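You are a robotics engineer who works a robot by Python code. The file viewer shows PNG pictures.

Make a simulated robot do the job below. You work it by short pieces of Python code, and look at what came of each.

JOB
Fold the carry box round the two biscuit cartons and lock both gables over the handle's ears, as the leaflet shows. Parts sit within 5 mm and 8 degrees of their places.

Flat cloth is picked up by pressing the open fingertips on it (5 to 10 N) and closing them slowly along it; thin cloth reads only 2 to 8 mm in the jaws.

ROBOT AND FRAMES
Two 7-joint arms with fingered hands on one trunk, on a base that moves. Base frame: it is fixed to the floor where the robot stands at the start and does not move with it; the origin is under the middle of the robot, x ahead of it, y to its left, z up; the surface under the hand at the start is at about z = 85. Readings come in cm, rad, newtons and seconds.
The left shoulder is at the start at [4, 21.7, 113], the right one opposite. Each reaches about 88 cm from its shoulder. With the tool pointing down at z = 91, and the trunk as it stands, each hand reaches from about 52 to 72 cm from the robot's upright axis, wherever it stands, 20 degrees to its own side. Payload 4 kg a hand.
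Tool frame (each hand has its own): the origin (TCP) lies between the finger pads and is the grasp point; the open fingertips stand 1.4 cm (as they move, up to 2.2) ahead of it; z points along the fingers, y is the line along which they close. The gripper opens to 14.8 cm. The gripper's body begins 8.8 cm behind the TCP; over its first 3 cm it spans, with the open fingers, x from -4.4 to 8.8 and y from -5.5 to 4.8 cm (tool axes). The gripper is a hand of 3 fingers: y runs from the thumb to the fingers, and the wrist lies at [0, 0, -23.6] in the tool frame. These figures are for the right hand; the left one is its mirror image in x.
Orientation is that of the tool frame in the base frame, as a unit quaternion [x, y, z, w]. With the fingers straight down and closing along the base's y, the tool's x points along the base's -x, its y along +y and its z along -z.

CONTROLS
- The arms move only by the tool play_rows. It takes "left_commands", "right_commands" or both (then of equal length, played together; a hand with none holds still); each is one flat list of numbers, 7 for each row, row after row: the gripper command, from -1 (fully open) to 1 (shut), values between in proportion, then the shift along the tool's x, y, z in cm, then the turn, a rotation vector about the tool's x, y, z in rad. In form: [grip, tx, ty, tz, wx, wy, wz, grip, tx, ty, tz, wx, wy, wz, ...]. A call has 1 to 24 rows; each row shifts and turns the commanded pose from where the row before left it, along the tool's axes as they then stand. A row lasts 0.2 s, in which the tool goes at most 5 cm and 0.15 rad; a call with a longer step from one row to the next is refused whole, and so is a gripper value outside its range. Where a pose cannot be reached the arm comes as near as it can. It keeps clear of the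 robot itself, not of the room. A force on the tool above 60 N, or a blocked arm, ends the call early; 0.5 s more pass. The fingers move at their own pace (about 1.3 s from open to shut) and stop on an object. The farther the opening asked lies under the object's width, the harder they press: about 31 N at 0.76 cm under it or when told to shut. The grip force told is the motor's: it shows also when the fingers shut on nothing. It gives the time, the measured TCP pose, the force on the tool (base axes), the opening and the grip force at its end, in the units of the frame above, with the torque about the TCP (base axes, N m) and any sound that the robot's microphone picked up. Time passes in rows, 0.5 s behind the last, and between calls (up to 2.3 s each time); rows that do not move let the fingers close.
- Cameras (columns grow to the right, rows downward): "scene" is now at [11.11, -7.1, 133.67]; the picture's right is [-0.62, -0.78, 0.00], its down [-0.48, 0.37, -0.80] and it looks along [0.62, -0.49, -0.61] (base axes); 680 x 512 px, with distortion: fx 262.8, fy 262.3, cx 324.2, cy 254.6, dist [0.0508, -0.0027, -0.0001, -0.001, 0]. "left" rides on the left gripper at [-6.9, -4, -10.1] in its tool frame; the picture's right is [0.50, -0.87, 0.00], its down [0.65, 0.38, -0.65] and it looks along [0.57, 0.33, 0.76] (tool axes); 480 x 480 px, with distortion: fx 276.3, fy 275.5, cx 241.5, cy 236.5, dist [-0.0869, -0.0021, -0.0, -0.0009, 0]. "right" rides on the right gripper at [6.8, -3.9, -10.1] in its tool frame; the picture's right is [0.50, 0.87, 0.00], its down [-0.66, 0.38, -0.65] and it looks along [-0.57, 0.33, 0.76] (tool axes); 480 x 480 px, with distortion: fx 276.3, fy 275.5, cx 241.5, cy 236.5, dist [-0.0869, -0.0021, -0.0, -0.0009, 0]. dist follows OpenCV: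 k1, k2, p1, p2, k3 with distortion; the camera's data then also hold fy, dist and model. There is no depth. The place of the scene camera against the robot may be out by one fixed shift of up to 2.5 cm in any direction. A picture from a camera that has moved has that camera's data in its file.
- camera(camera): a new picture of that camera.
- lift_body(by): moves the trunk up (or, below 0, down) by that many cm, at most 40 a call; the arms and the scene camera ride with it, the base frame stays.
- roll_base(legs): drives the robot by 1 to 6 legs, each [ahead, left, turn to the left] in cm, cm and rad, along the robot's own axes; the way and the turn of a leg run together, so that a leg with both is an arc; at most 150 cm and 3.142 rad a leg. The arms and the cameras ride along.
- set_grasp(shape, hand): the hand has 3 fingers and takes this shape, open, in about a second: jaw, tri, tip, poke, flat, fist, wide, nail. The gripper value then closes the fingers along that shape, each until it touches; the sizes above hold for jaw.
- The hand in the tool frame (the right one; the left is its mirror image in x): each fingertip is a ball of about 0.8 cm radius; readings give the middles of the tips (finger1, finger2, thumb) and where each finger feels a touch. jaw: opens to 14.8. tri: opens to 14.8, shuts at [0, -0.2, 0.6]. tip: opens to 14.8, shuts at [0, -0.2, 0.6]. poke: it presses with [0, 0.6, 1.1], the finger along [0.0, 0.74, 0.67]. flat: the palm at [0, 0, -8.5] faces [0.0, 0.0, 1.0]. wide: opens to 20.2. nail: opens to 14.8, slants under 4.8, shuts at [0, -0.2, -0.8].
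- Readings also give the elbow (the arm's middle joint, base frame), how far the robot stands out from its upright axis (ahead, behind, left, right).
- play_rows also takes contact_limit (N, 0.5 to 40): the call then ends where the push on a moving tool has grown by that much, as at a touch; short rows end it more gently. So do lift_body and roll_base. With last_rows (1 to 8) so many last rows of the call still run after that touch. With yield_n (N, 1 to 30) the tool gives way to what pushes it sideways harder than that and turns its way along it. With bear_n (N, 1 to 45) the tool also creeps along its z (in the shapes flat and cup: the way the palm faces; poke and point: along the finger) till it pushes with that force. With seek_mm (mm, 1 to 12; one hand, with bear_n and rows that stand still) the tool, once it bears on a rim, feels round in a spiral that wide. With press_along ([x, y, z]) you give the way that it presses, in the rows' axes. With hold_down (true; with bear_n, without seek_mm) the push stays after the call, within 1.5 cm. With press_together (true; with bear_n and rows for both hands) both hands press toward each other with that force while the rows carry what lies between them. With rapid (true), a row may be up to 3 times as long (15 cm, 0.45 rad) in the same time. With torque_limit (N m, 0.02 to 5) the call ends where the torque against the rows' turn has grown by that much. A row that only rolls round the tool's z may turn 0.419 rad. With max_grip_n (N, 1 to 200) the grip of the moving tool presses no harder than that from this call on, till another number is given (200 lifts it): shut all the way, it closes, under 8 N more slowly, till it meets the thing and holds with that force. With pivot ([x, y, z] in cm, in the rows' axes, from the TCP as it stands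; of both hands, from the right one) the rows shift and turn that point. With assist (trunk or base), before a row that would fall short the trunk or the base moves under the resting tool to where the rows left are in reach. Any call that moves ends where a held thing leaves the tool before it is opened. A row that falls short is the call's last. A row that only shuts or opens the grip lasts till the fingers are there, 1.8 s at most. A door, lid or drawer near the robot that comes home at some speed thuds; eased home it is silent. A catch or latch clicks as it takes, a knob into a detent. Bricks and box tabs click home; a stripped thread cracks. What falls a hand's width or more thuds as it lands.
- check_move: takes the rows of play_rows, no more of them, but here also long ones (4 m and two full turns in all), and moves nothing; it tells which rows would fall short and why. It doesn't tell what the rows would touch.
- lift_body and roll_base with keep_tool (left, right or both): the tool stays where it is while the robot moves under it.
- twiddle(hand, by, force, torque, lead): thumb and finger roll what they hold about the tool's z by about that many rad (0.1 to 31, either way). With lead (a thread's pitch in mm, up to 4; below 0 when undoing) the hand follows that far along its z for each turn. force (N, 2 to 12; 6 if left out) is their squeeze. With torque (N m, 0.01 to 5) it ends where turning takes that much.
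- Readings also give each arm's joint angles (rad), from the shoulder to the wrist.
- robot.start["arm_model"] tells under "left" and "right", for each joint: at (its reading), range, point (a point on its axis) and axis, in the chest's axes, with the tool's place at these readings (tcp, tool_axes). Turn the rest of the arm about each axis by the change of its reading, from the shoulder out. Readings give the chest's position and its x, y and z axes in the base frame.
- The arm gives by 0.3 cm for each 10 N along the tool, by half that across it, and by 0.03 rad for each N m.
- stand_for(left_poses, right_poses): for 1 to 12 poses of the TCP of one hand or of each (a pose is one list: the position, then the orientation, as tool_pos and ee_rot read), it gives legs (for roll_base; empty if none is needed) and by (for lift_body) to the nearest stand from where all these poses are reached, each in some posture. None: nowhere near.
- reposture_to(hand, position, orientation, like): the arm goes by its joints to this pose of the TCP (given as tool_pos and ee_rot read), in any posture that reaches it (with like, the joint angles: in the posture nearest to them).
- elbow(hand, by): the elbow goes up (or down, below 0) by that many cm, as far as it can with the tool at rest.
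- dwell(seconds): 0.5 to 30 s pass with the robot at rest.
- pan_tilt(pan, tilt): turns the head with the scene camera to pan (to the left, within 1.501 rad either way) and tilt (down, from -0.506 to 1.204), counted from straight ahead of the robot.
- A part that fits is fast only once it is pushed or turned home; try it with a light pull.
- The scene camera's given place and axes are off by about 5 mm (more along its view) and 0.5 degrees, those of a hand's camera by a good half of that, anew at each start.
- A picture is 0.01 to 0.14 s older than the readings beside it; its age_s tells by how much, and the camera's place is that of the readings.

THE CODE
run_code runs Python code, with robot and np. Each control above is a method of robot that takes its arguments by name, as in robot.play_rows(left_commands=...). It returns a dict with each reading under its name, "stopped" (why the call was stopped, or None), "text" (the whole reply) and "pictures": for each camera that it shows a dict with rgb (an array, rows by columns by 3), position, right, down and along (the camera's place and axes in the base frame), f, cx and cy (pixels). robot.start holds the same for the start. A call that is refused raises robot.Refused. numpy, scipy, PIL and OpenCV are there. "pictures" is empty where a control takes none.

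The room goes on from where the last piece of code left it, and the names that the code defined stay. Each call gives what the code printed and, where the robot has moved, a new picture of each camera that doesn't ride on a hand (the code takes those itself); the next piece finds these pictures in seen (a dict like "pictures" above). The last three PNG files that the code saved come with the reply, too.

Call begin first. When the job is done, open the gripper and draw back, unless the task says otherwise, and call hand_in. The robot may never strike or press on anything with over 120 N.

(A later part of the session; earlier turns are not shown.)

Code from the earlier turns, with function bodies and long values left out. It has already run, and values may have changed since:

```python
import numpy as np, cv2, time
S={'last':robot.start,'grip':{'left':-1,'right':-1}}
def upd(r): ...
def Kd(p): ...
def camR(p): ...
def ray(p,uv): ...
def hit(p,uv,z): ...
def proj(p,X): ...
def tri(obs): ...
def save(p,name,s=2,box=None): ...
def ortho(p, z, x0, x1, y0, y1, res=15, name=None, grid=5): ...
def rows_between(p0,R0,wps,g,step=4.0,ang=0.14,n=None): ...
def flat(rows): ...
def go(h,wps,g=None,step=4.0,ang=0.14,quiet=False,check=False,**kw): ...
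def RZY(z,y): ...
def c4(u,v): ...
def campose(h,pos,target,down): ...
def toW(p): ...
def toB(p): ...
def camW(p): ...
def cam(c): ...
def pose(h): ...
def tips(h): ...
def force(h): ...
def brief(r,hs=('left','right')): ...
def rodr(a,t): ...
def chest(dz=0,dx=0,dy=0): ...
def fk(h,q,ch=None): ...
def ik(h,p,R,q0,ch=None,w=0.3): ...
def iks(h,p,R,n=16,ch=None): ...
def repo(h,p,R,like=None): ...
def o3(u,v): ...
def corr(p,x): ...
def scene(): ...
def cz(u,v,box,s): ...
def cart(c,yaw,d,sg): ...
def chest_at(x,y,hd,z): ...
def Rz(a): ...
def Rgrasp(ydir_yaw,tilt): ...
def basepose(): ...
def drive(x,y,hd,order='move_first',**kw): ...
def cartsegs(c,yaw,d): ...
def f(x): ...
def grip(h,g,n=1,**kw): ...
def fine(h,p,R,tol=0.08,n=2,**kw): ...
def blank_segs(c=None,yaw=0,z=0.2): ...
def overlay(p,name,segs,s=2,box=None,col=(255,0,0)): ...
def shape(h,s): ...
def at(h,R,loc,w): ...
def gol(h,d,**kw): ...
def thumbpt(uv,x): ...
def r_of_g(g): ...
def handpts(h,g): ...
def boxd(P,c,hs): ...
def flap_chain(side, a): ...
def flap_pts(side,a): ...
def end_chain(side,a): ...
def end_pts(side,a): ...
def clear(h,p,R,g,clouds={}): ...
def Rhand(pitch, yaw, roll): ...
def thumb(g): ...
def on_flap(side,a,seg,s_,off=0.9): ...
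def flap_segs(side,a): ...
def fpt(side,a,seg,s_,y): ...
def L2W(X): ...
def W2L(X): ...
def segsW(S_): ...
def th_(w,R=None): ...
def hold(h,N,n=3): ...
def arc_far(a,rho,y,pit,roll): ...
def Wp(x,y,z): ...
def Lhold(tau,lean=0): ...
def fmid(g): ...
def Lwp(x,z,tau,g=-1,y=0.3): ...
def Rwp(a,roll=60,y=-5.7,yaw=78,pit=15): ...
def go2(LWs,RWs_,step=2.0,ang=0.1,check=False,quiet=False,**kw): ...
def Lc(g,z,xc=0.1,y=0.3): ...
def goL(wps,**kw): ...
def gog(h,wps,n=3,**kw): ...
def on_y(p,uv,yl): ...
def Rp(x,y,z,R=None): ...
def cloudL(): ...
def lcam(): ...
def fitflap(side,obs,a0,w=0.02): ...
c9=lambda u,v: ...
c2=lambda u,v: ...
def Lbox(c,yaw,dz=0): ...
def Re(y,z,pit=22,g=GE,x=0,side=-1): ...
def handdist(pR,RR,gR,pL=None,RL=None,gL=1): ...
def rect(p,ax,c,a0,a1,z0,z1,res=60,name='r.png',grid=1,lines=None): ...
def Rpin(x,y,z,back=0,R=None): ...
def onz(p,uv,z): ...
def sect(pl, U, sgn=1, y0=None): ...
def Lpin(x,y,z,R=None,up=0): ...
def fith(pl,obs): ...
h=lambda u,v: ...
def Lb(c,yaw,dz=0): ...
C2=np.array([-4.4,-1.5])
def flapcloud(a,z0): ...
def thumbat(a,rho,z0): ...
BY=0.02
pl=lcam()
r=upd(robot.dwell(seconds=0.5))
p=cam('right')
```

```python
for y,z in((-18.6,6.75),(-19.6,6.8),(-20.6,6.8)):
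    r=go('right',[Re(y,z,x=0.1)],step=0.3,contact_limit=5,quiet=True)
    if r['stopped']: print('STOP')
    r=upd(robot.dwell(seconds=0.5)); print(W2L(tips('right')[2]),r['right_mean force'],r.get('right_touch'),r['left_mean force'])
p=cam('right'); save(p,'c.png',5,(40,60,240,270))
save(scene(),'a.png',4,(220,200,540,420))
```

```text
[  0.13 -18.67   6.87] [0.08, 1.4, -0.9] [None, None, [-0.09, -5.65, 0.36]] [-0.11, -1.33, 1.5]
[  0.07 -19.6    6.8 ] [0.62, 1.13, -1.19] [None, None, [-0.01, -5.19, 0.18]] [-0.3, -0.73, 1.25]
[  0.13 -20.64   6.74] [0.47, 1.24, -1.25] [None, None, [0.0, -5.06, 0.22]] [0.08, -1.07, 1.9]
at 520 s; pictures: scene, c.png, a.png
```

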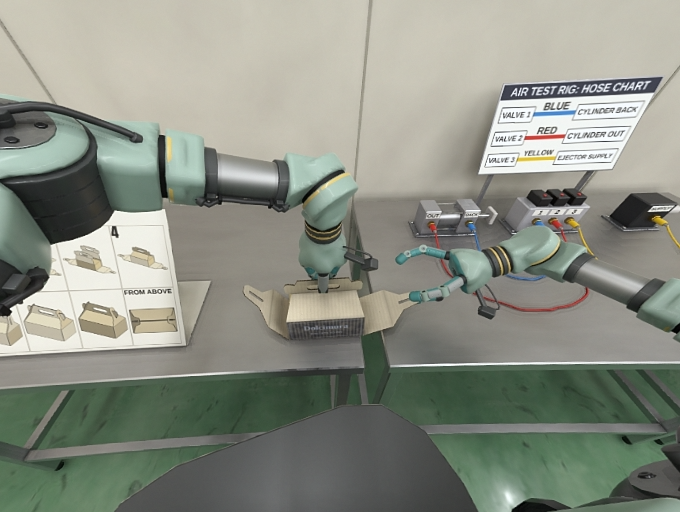

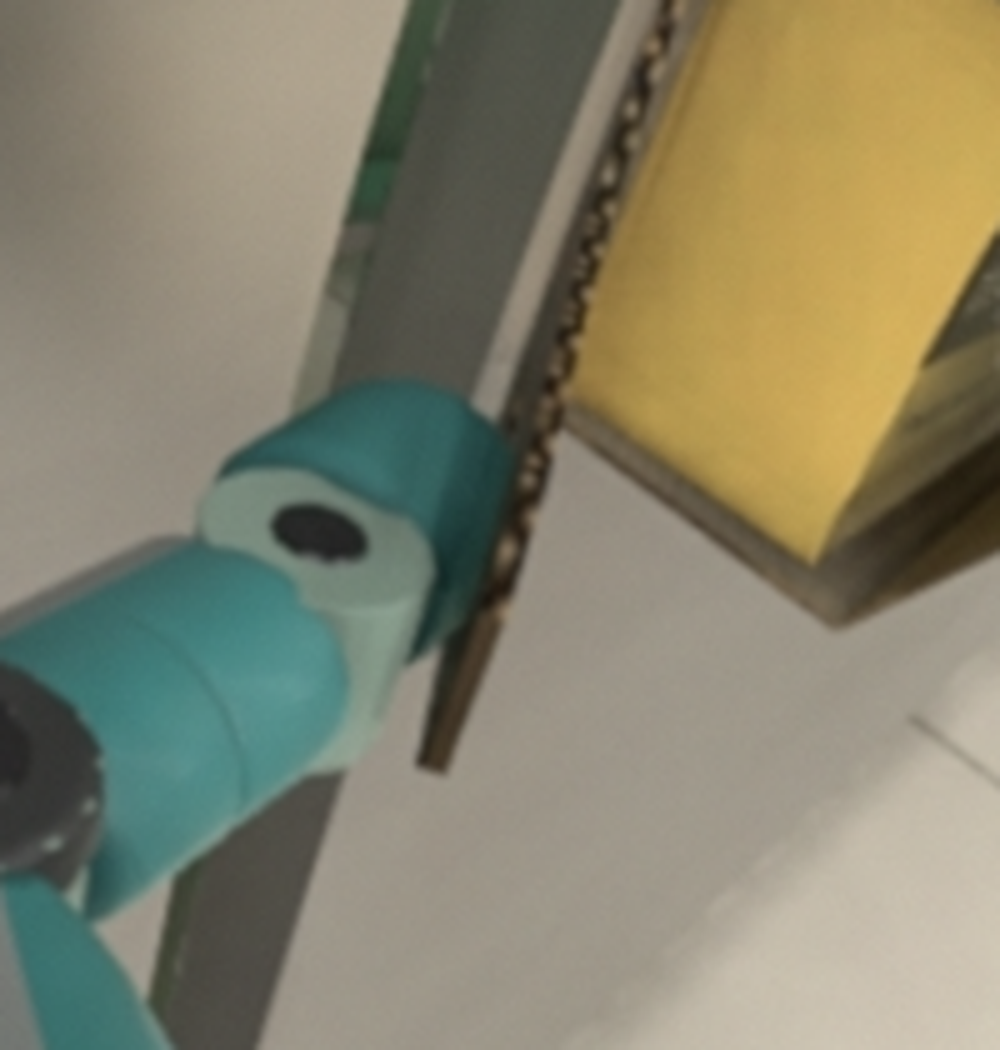

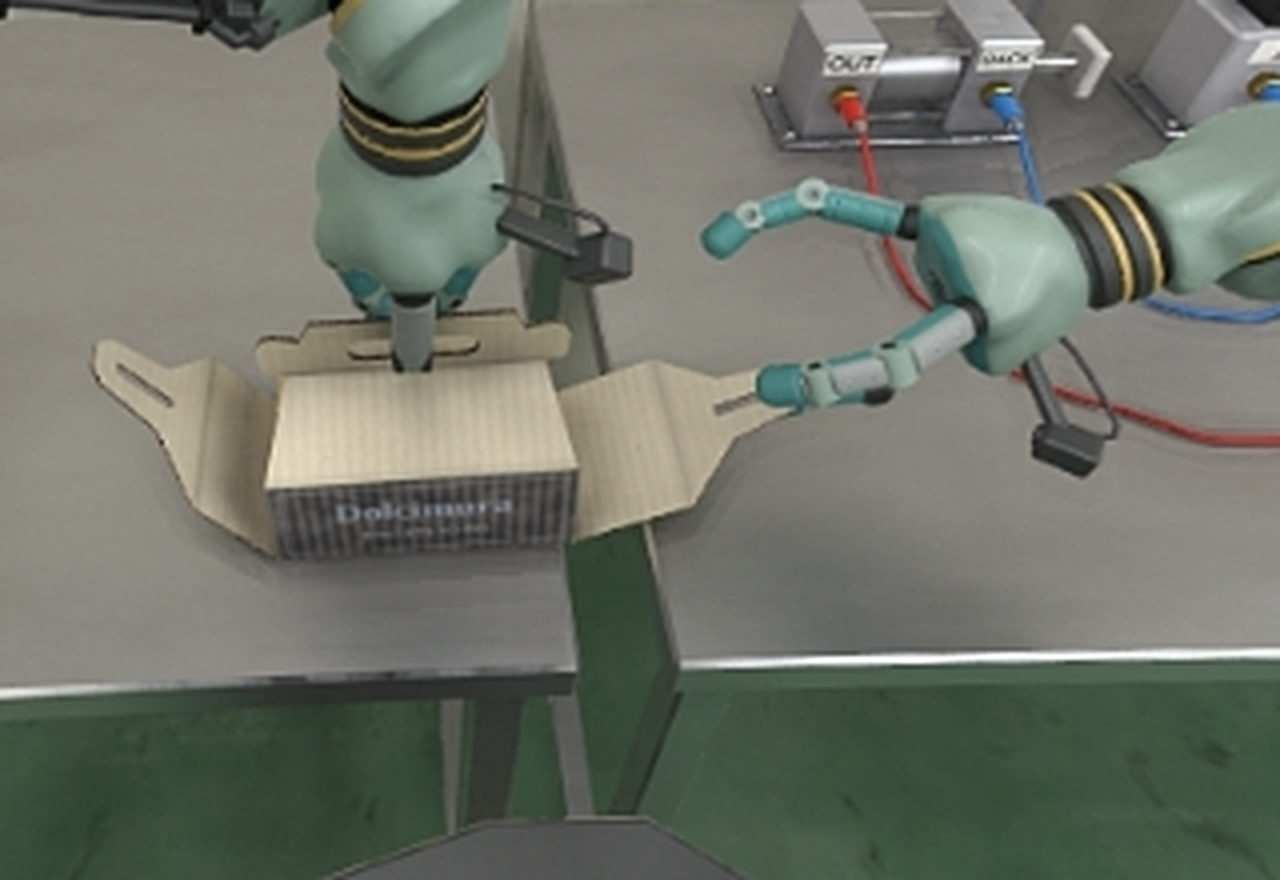

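```python
for y,z in((-21.5,5.6),(-22.3,4.9)):
    r=go('right',[Re(y,z,x=0.15)],step=0.3,contact_limit=5,quiet=True)
    if r['stopped']: print('STOP')
    r=upd(robot.dwell(seconds=0.5)); print(W2L(tips('right')[2]),r['right_mean force'],r.get('right_touch'),r['left_mean force'])
p=cam('right'); save(p,'c.png',4,(40,20,300,270))
save(scene(),'a.png',4,(220,200,540,420))
pl=lcam(); save(pl,'b.png',2)
```

```text
[  0.16 -21.55   5.55] [-0.46, -0.12, 0.01] None [-0.37, -0.09, 0.16]
[  0.15 -22.26   4.92] [0.74, -0.04, 0.4] None [0.11, 0.21, -0.38]
at 524 s; pictures: scene, c.png, a.png, b.png
```

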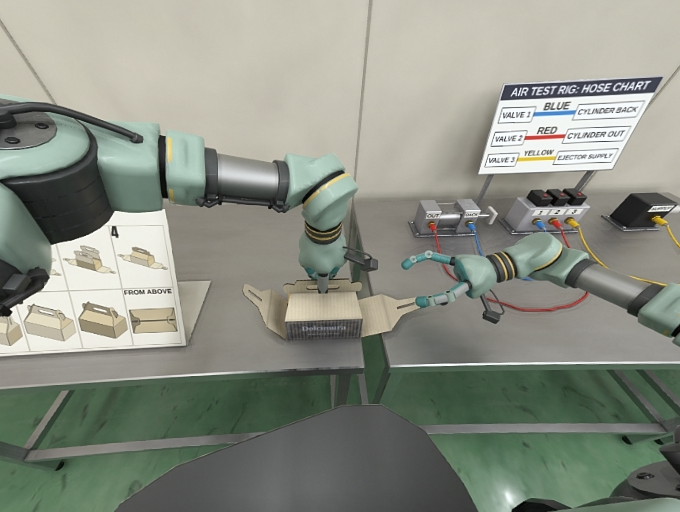

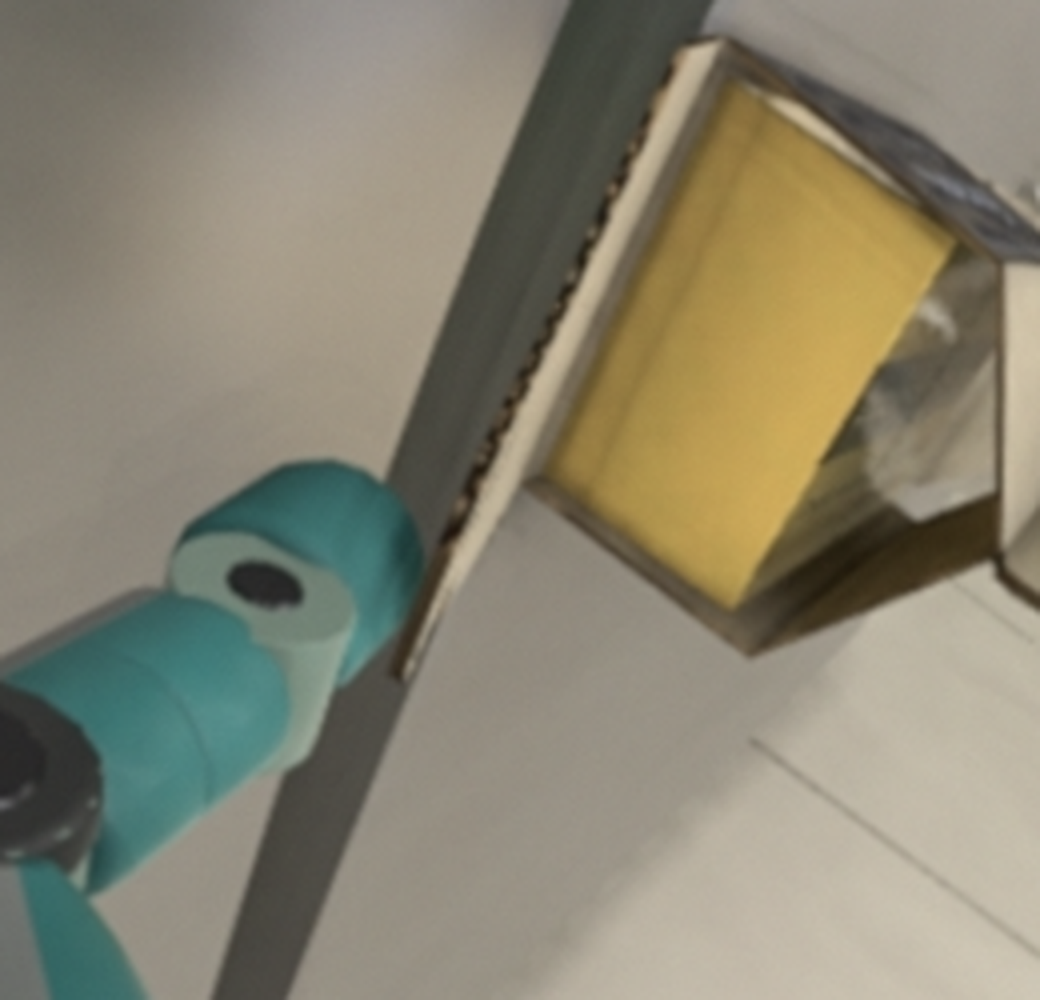

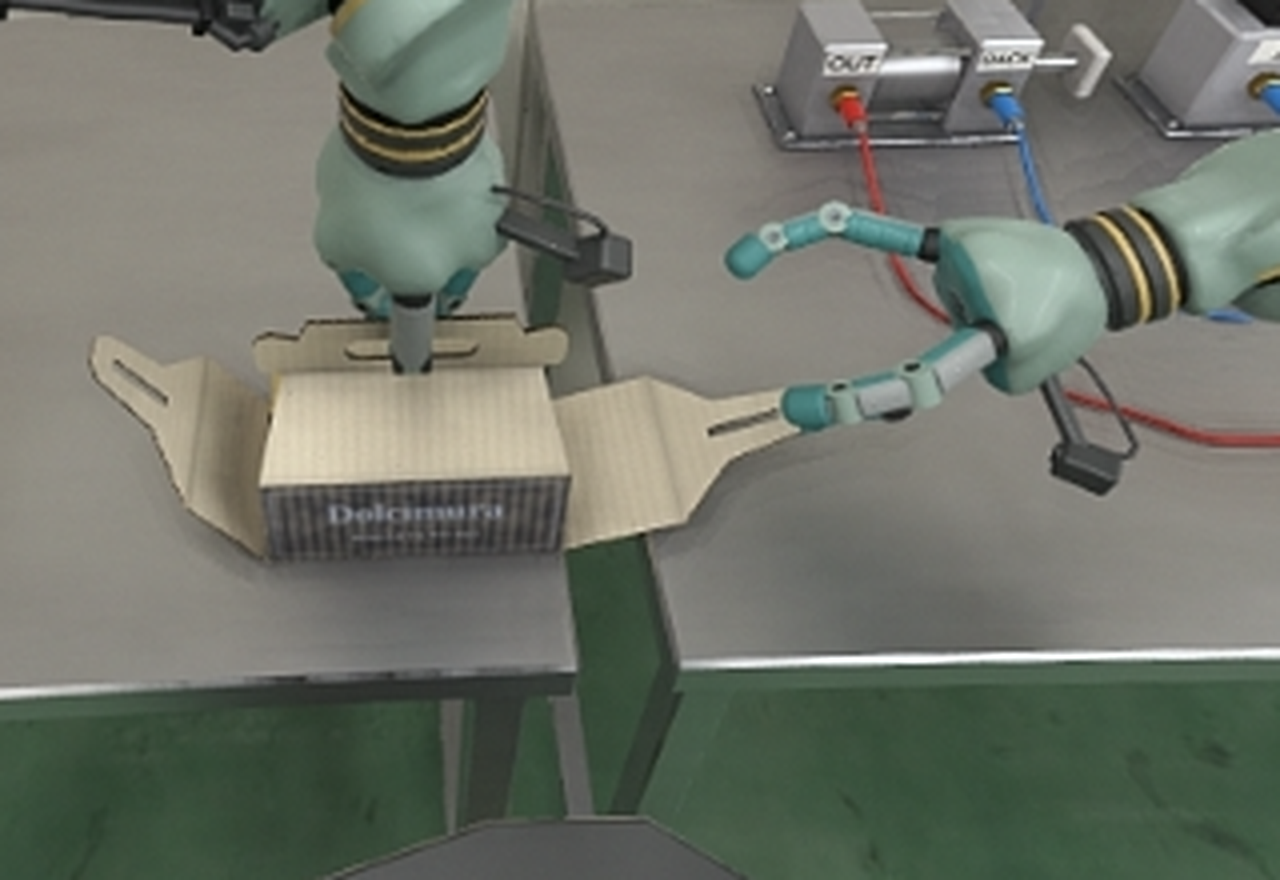

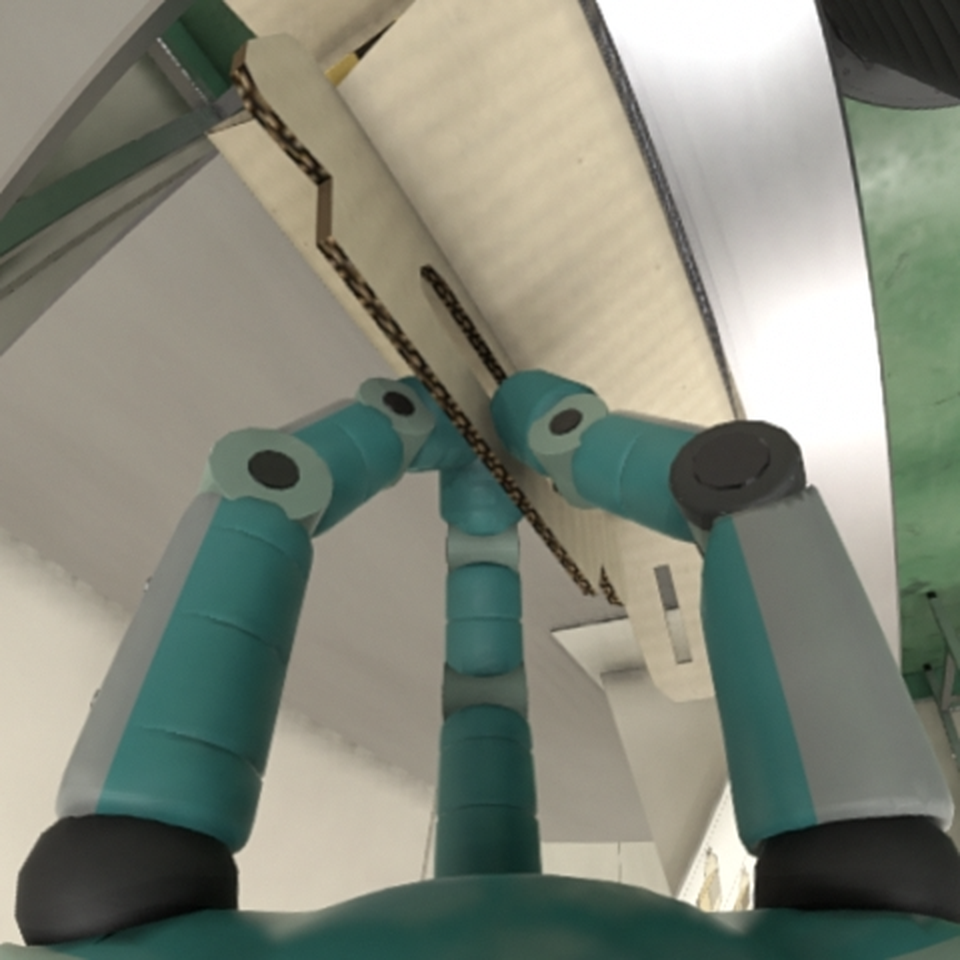

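```python
r=go('right',[Re(-22.1,4.9,x=1.1),Re(-20.3,5.2,x=1.25),Re(-18.4,5.7,x=1.35),Re(-16.4,6.1,x=1.45),Re(-14.4,6.2,x=1.3)],step=0.5,contact_limit=3)
print(W2L(tips('right')[2]))
if not r['stopped']:
    r=go('right',[Re(-12,6.2,x=0.5),Re(-10.4,6.2,x=0.1)],step=0.6,contact_limit=4)
if not r['stopped']:
    r=go('right',[Re(-9.25,6.2)],step=0.25,contact_limit=2.5,quiet=True)
r=upd(robot.dwell(seconds=0.5)); brief(r); print(W2L(tips('right')[2]))
p=cam('right'); save(p,'b.png',2)
save(scene(),'a.png',4,(220,200,540,420))
pl=lcam(); save(pl,'c.png',2)
```

```text
t=528.4 stopped=None
 right p=[ -2.26 -14.55  11.71] z=[-0.01  0.93 -0.37] y=[-0.01  0.37  0.93] F=[ 0.3  -0.41 -0.1 ] w=9.72 g=0.0
  left_touch: [None, None, [0.0, -0.39, 0.64]]
  right_touch: [None, None, [0.05, -4.96, 1.02]]
[  1.52 -14.55   6.27]
t=531.2 stopped=None
 right p=[ -3.73 -10.57  11.59] z=[-0.02  0.93 -0.37] y=[-0.01  0.37  0.93] F=[-0.09 -0.04  0.1 ] w=9.71 g=0.0
  left_touch: [None, None, [-0.01, -0.35, 0.54]]
  right_touch: [None, None, [0.06, -5.17, 1.23]]
t=533.5 stopped=None
 left p=[-3.54 -1.19 14.2 ] z=[ 0.14  0.01 -0.99] y=[ 0.99 -0.    0.14] F=[-0.53  0.2  -0.1 ] w=0.24 g=31.0
 right p=[-3.81 -9.36 11.54] z=[-0.02  0.93 -0.37] y=[-0.    0.37  0.93] F=[-0.31 -1.24  0.5 ] w=9.69 g=0.0
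  left_mean force: [0.16, 0.51, -0.46]
  left_touch: [None, None, [0.06, -0.42, 0.63]]
  right_mean force: [-0.31, -0.41, -0.16]
  right_touch: [None, None, [-0.08, -5.27, 1.3]]
[ 0.06 -9.32  6.1 ]
at 534 s; pictures: scene, b.png, a.png, c.png
```

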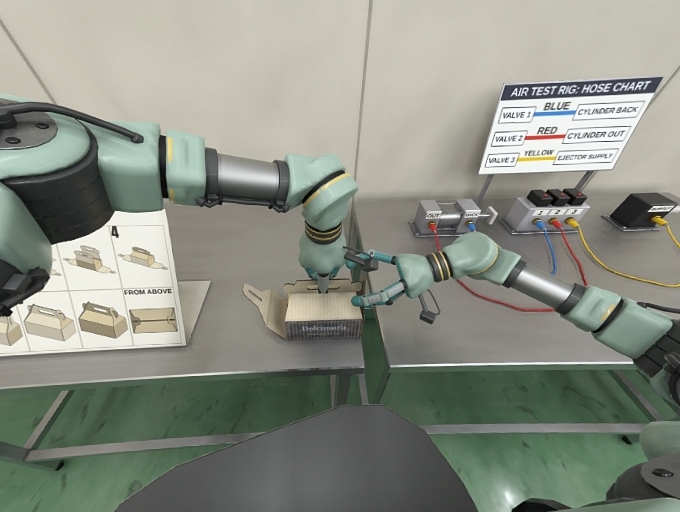

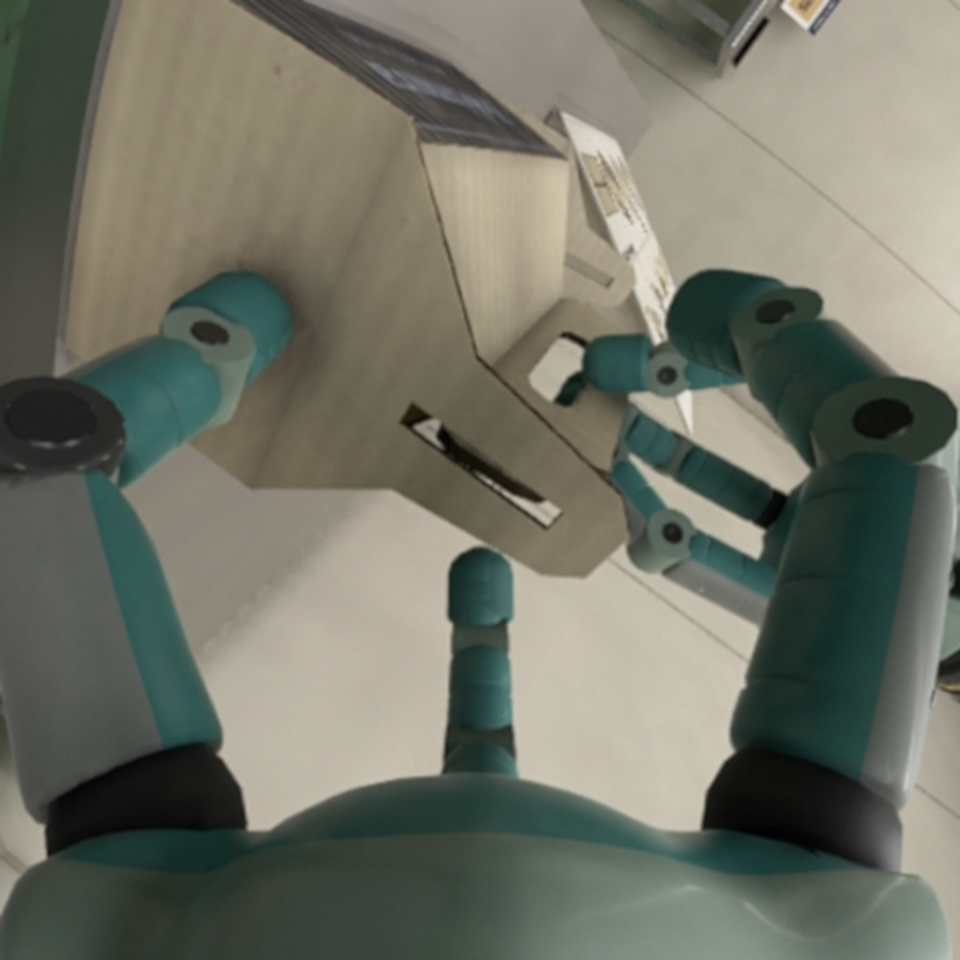

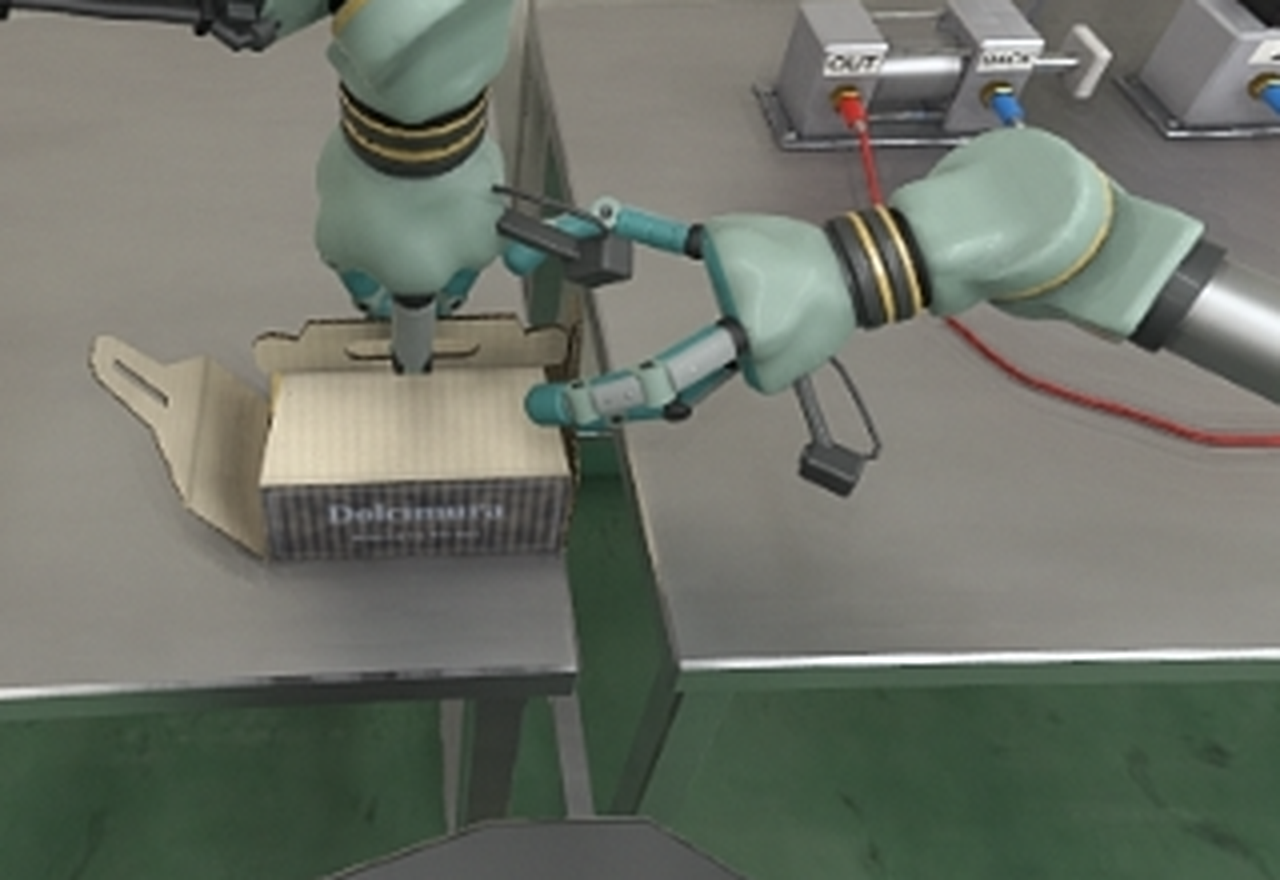

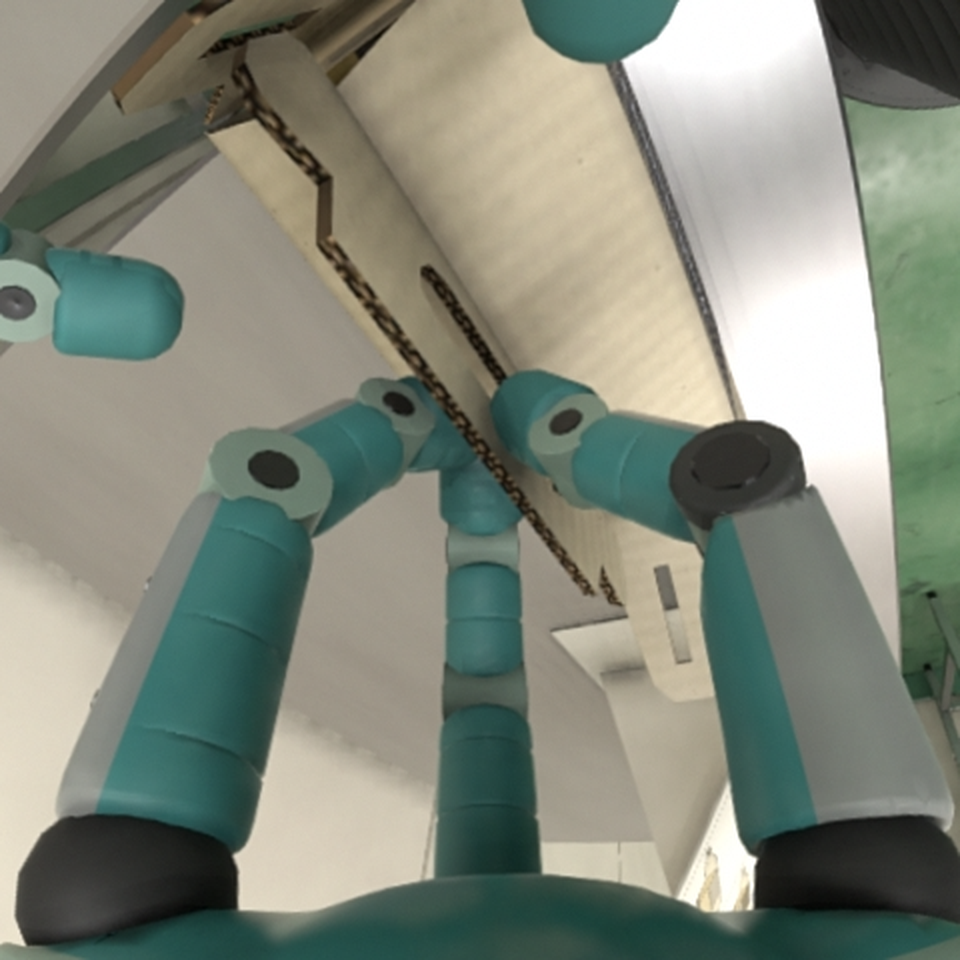

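```python
r=go('right',[Re(-8.9,6.2)],step=0.2,contact_limit=2.0,quiet=True)
r=upd(robot.dwell(seconds=0.5)); brief(r); print(W2L(tips('right')[2]))
p=cam('right'); rect(p,'y',-8.3,-6,6,5,16,85,'a.png')
pl=lcam(); save(pl,'c.png',7,(50,0,200,110))
print(W2L(p['position']),W2L(pl['position']))
rect(scene(),'x',0,-10,10,6,17,55,'b.png')
```

```text
t=535.5 stopped=None
 left p=[-3.6  -1.2  14.21] z=[ 0.14  0.01 -0.99] y=[ 0.99 -0.    0.14] F=[-0.4   0.15 -0.3 ] w=0.24 g=30.8
 right p=[-3.78 -9.03 11.57] z=[-0.02  0.92 -0.38] y=[-0.01  0.38  0.92] F=[ 0.45 -1.22  0.1 ] w=9.71 g=0.1
  left_mean force: [-0.1, 0.81, -0.3]
  left_touch: [None, None, [0.0, -0.42, 0.59]]
  right_mean force: [-0.44, -1.27, 0.02]
  right_touch: [None, None, [0.03, -5.39, 1.28]]
[ 0.12 -8.99  6.18]
[ -6.76 -18.32  11.81] [-4.78 -6.07 23.26]
at 536 s; pictures: scene, a.png, c.png, b.png
```

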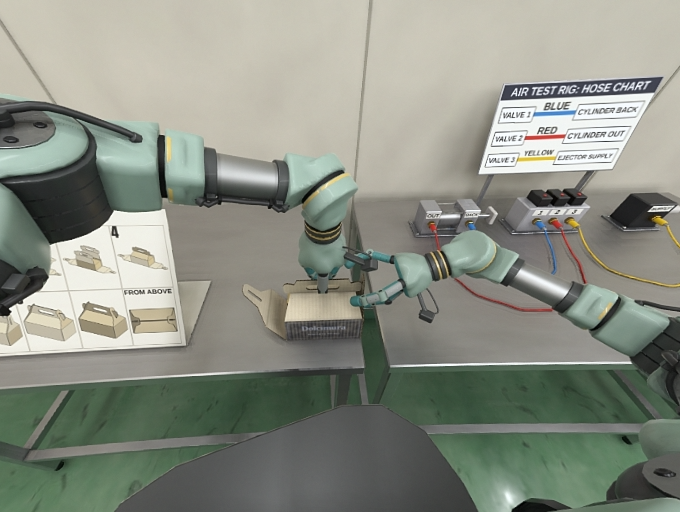

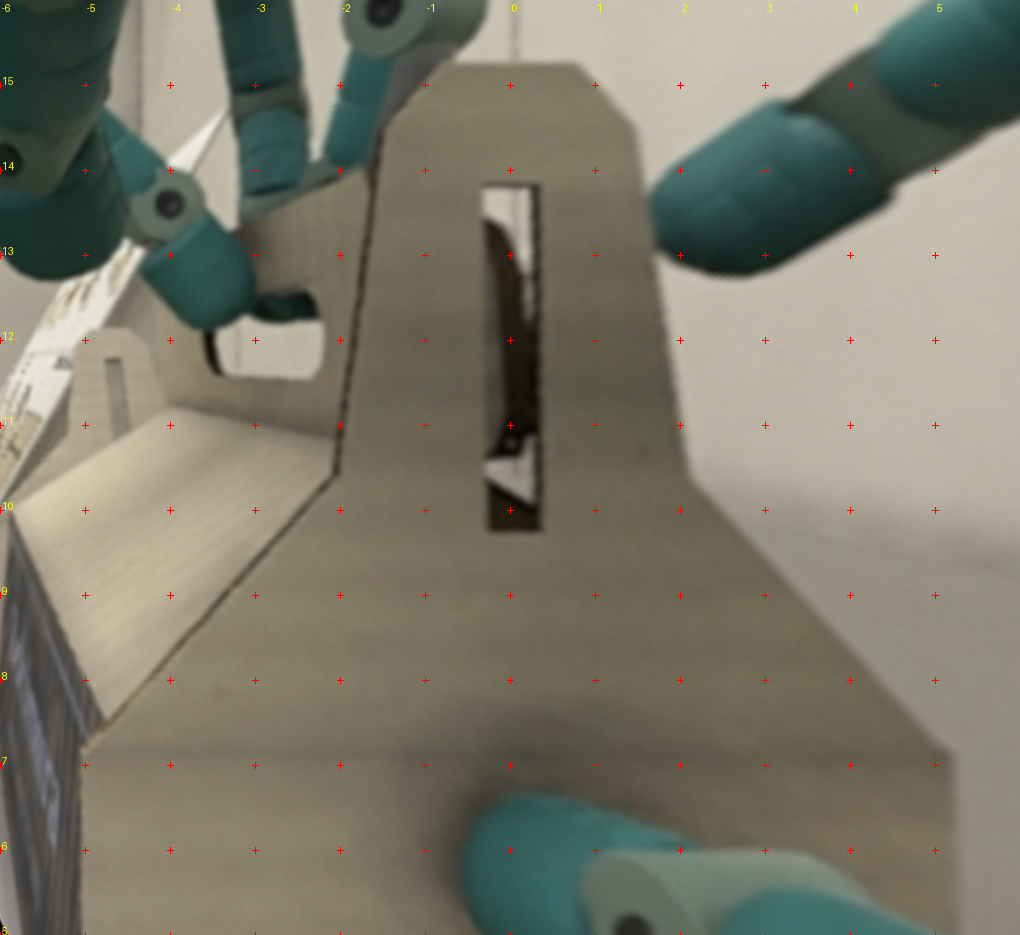

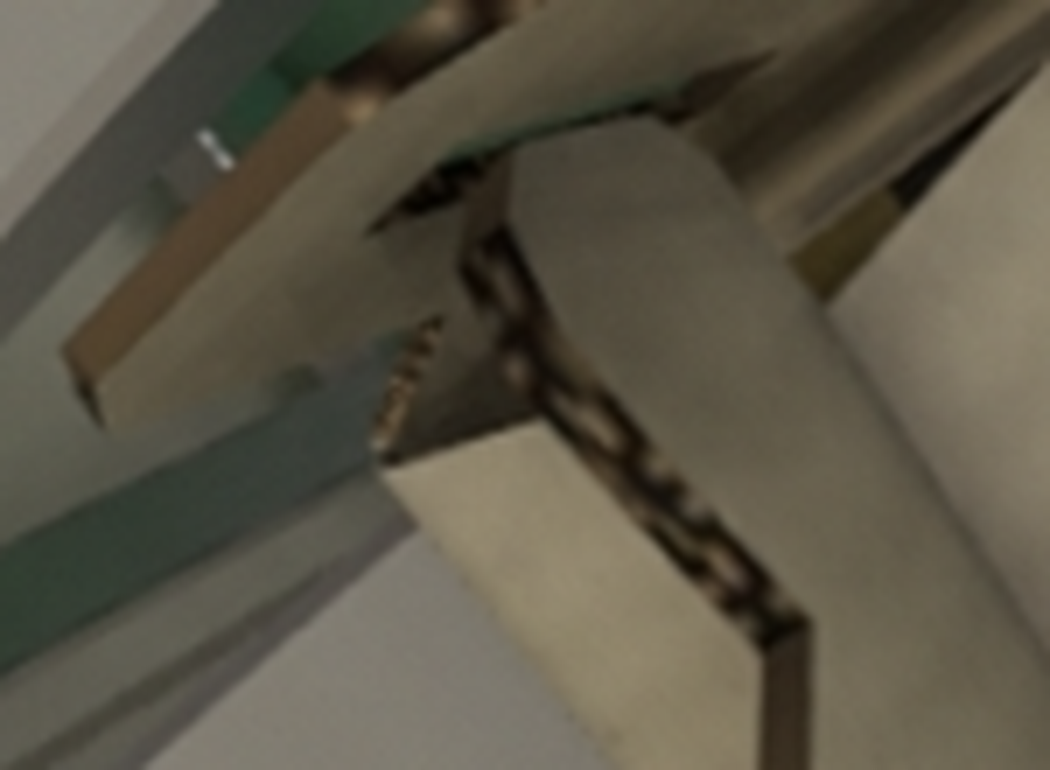

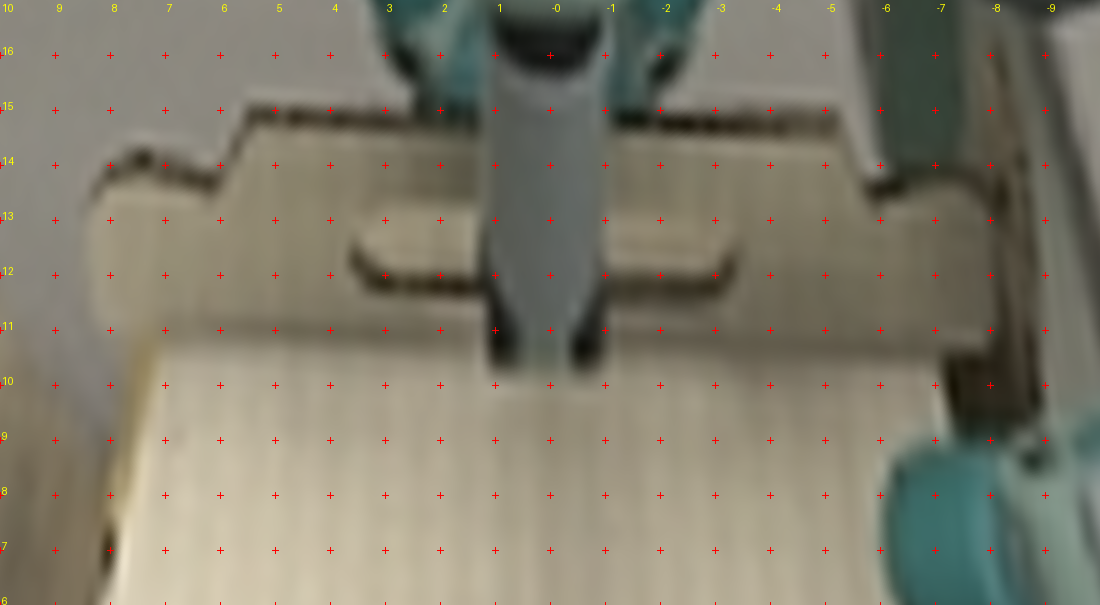

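```python
def lmove(d,n=2):
    R=pose('left')[1]; v=R.inv().apply(np.array(d,float))/n
    return upd(robot.play_rows(left_commands=[1.0,*map(float,v),0,0,0]*n+[1.0,0,0,0,0,0,0]*3))
r=lmove([-0.25,0,-0.15]); brief(r)
p=cam('right'); rect(p,'y',-8.3,-3,3,8.5,16,130,'a.png')
pl=lcam(); save(pl,'c.png',7,(50,0,200,110))
```

```text
t=536.6 stopped=None
 left p=[-3.67 -1.18 14.07] z=[ 0.14  0.01 -0.99] y=[ 0.99 -0.    0.14] F=[0.86 2.92 1.9 ] w=0.24 g=30.7
 right p=[-3.79 -9.03 11.58] z=[-0.02  0.92 -0.38] y=[-0.01  0.38  0.92] F=[ 0.49 -1.32 -0.2 ] w=9.71 g=0.1
  left_mean force: [1.49, 1.94, 1.55]
  left_touch: [None, None, [0.0, -0.37, 0.45]]
  right_mean force: [-1.11, -1.49, -0.45]
  right_touch: [None, None, [-0.05, -5.37, 1.27]]
at 537 s; pictures: scene, a.png, c.png
```

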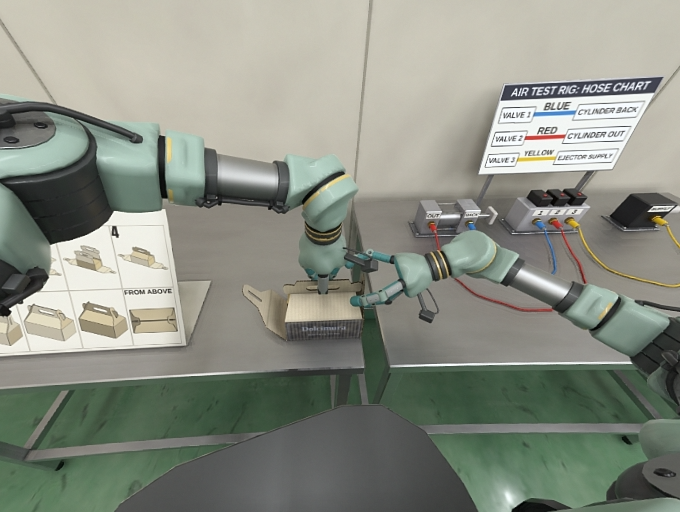

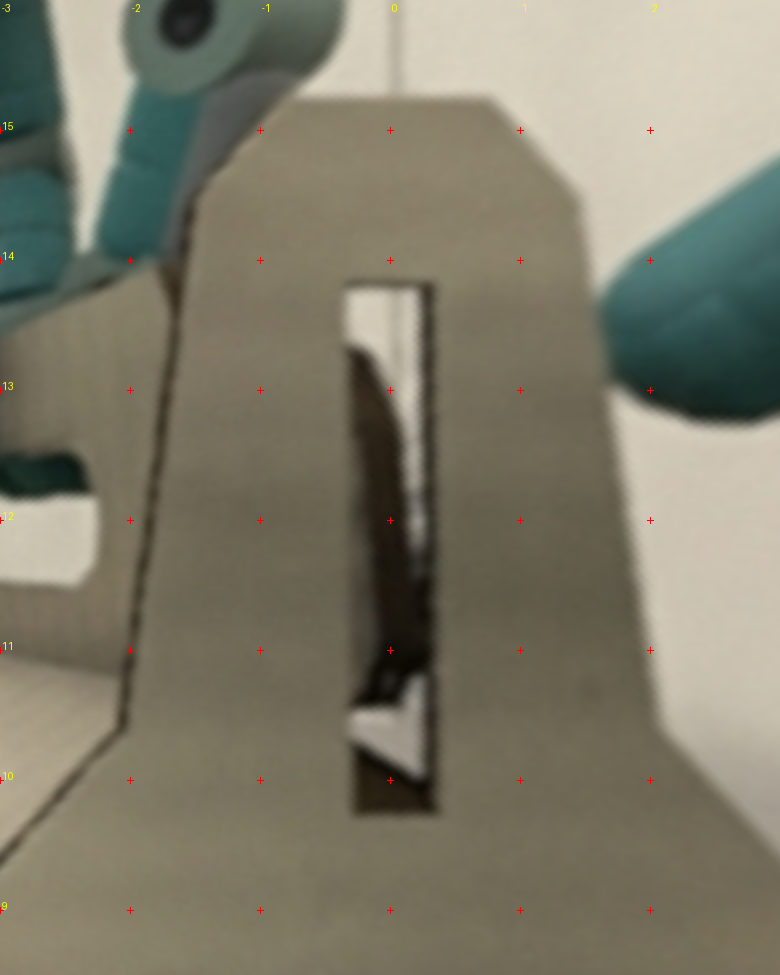

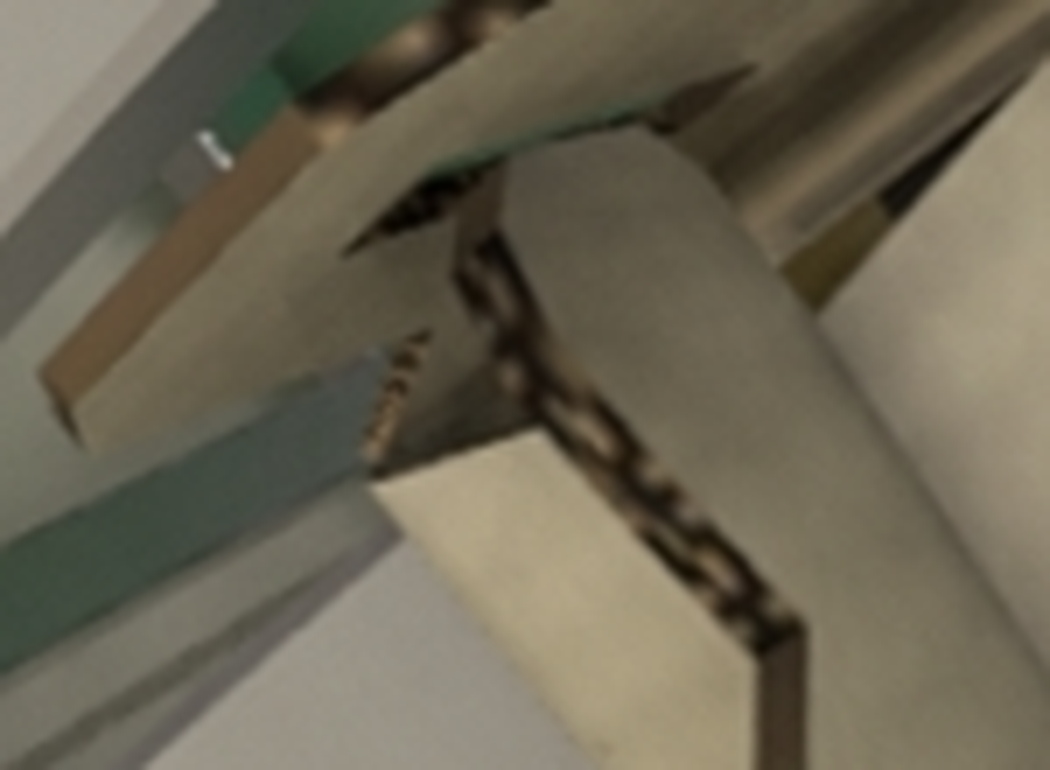

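```python
r=go('right',[Re(-12,6.2),Re(-16,5.5),Re(-22,5.5)],step=1.2,quiet=True)
BC=np.array([-3.97,-1.27]); GF=0.72
def Rf(y,z,x=0,pit=26,g=None):
    g=GF if g is None else g
    R=Rz(BY)*Rhand(pit,90,0); return (at('right',R,fmid(g),Wp(x,y,z)),R,g)
r=go('right',[Rf(-23,9.5)],step=1.5)
for (y,z),a in(((-17.2,7.9),[55,55]),((-15.67,8.78),[55,55]),((-12.41,10.69),[72,78]),((-7.77,11.31),[90,112])):
    w=Rf(y,z); print(handdist(*w),clear('right',*w,{'E':end_pts(-1,a)}))
r=go('right',[Rf(-18,7.6)],step=1.2,contact_limit=3,quiet=True)
r=upd(robot.dwell(seconds=0.5)); brief(r); print([W2L(t) for t in tips('right')])
p=cam('right'); save(p,'b.png',2)
save(scene(),'a.png',4,(220,200,540,420))
```

```text
t=540.6 stopped=None
 right p=[ -3.5  -25.17   8.96] z=[-0.02  0.9  -0.44] y=[-0.02  0.44  0.9 ] F=[-0.03  0.54  0.2 ] w=3.16 g=7.4
  left_touch: [None, None, [0.08, -0.36, 0.49]]
f22-f20 15.0  | E f12 1.8 f22 1.7
f22-f20 13.3  | E f12 0.0 f22 -0.0
f22-f21 9.5  | E f12 -0.0 f22 -0.1 th2 1.7
f22-f21 5.5  | E f12 -0.0 f22 -0.1 th2 0.2
t=543.6 stopped=None
 left p=[-3.73 -1.16 14.08] z=[ 0.13  0.01 -0.99] y=[ 0.99 -0.    0.13] F=[ 0.36 -1.27  0.9 ] w=0.24 g=31.1
 right p=[ -3.47 -20.17   7.14] z=[-0.02  0.9  -0.44] y=[-0.02  0.44  0.9 ] F=[ 0.03 -0.54  0.  ] w=2.07 g=0.1
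  left_mean force: [-0.07, -0.24, 0.58]
  left_touch: [None, None, [0.01, -0.45, 0.51]]
  right_mean force: [-0.13, -0.37, 0.15]
[array([ -1.39, -17.94,   7.68]), array([  1.57, -18.03,   7.71]), array([  0.16, -19.09,   5.33])]
at 544 s; pictures: scene, b.png, a.png
```

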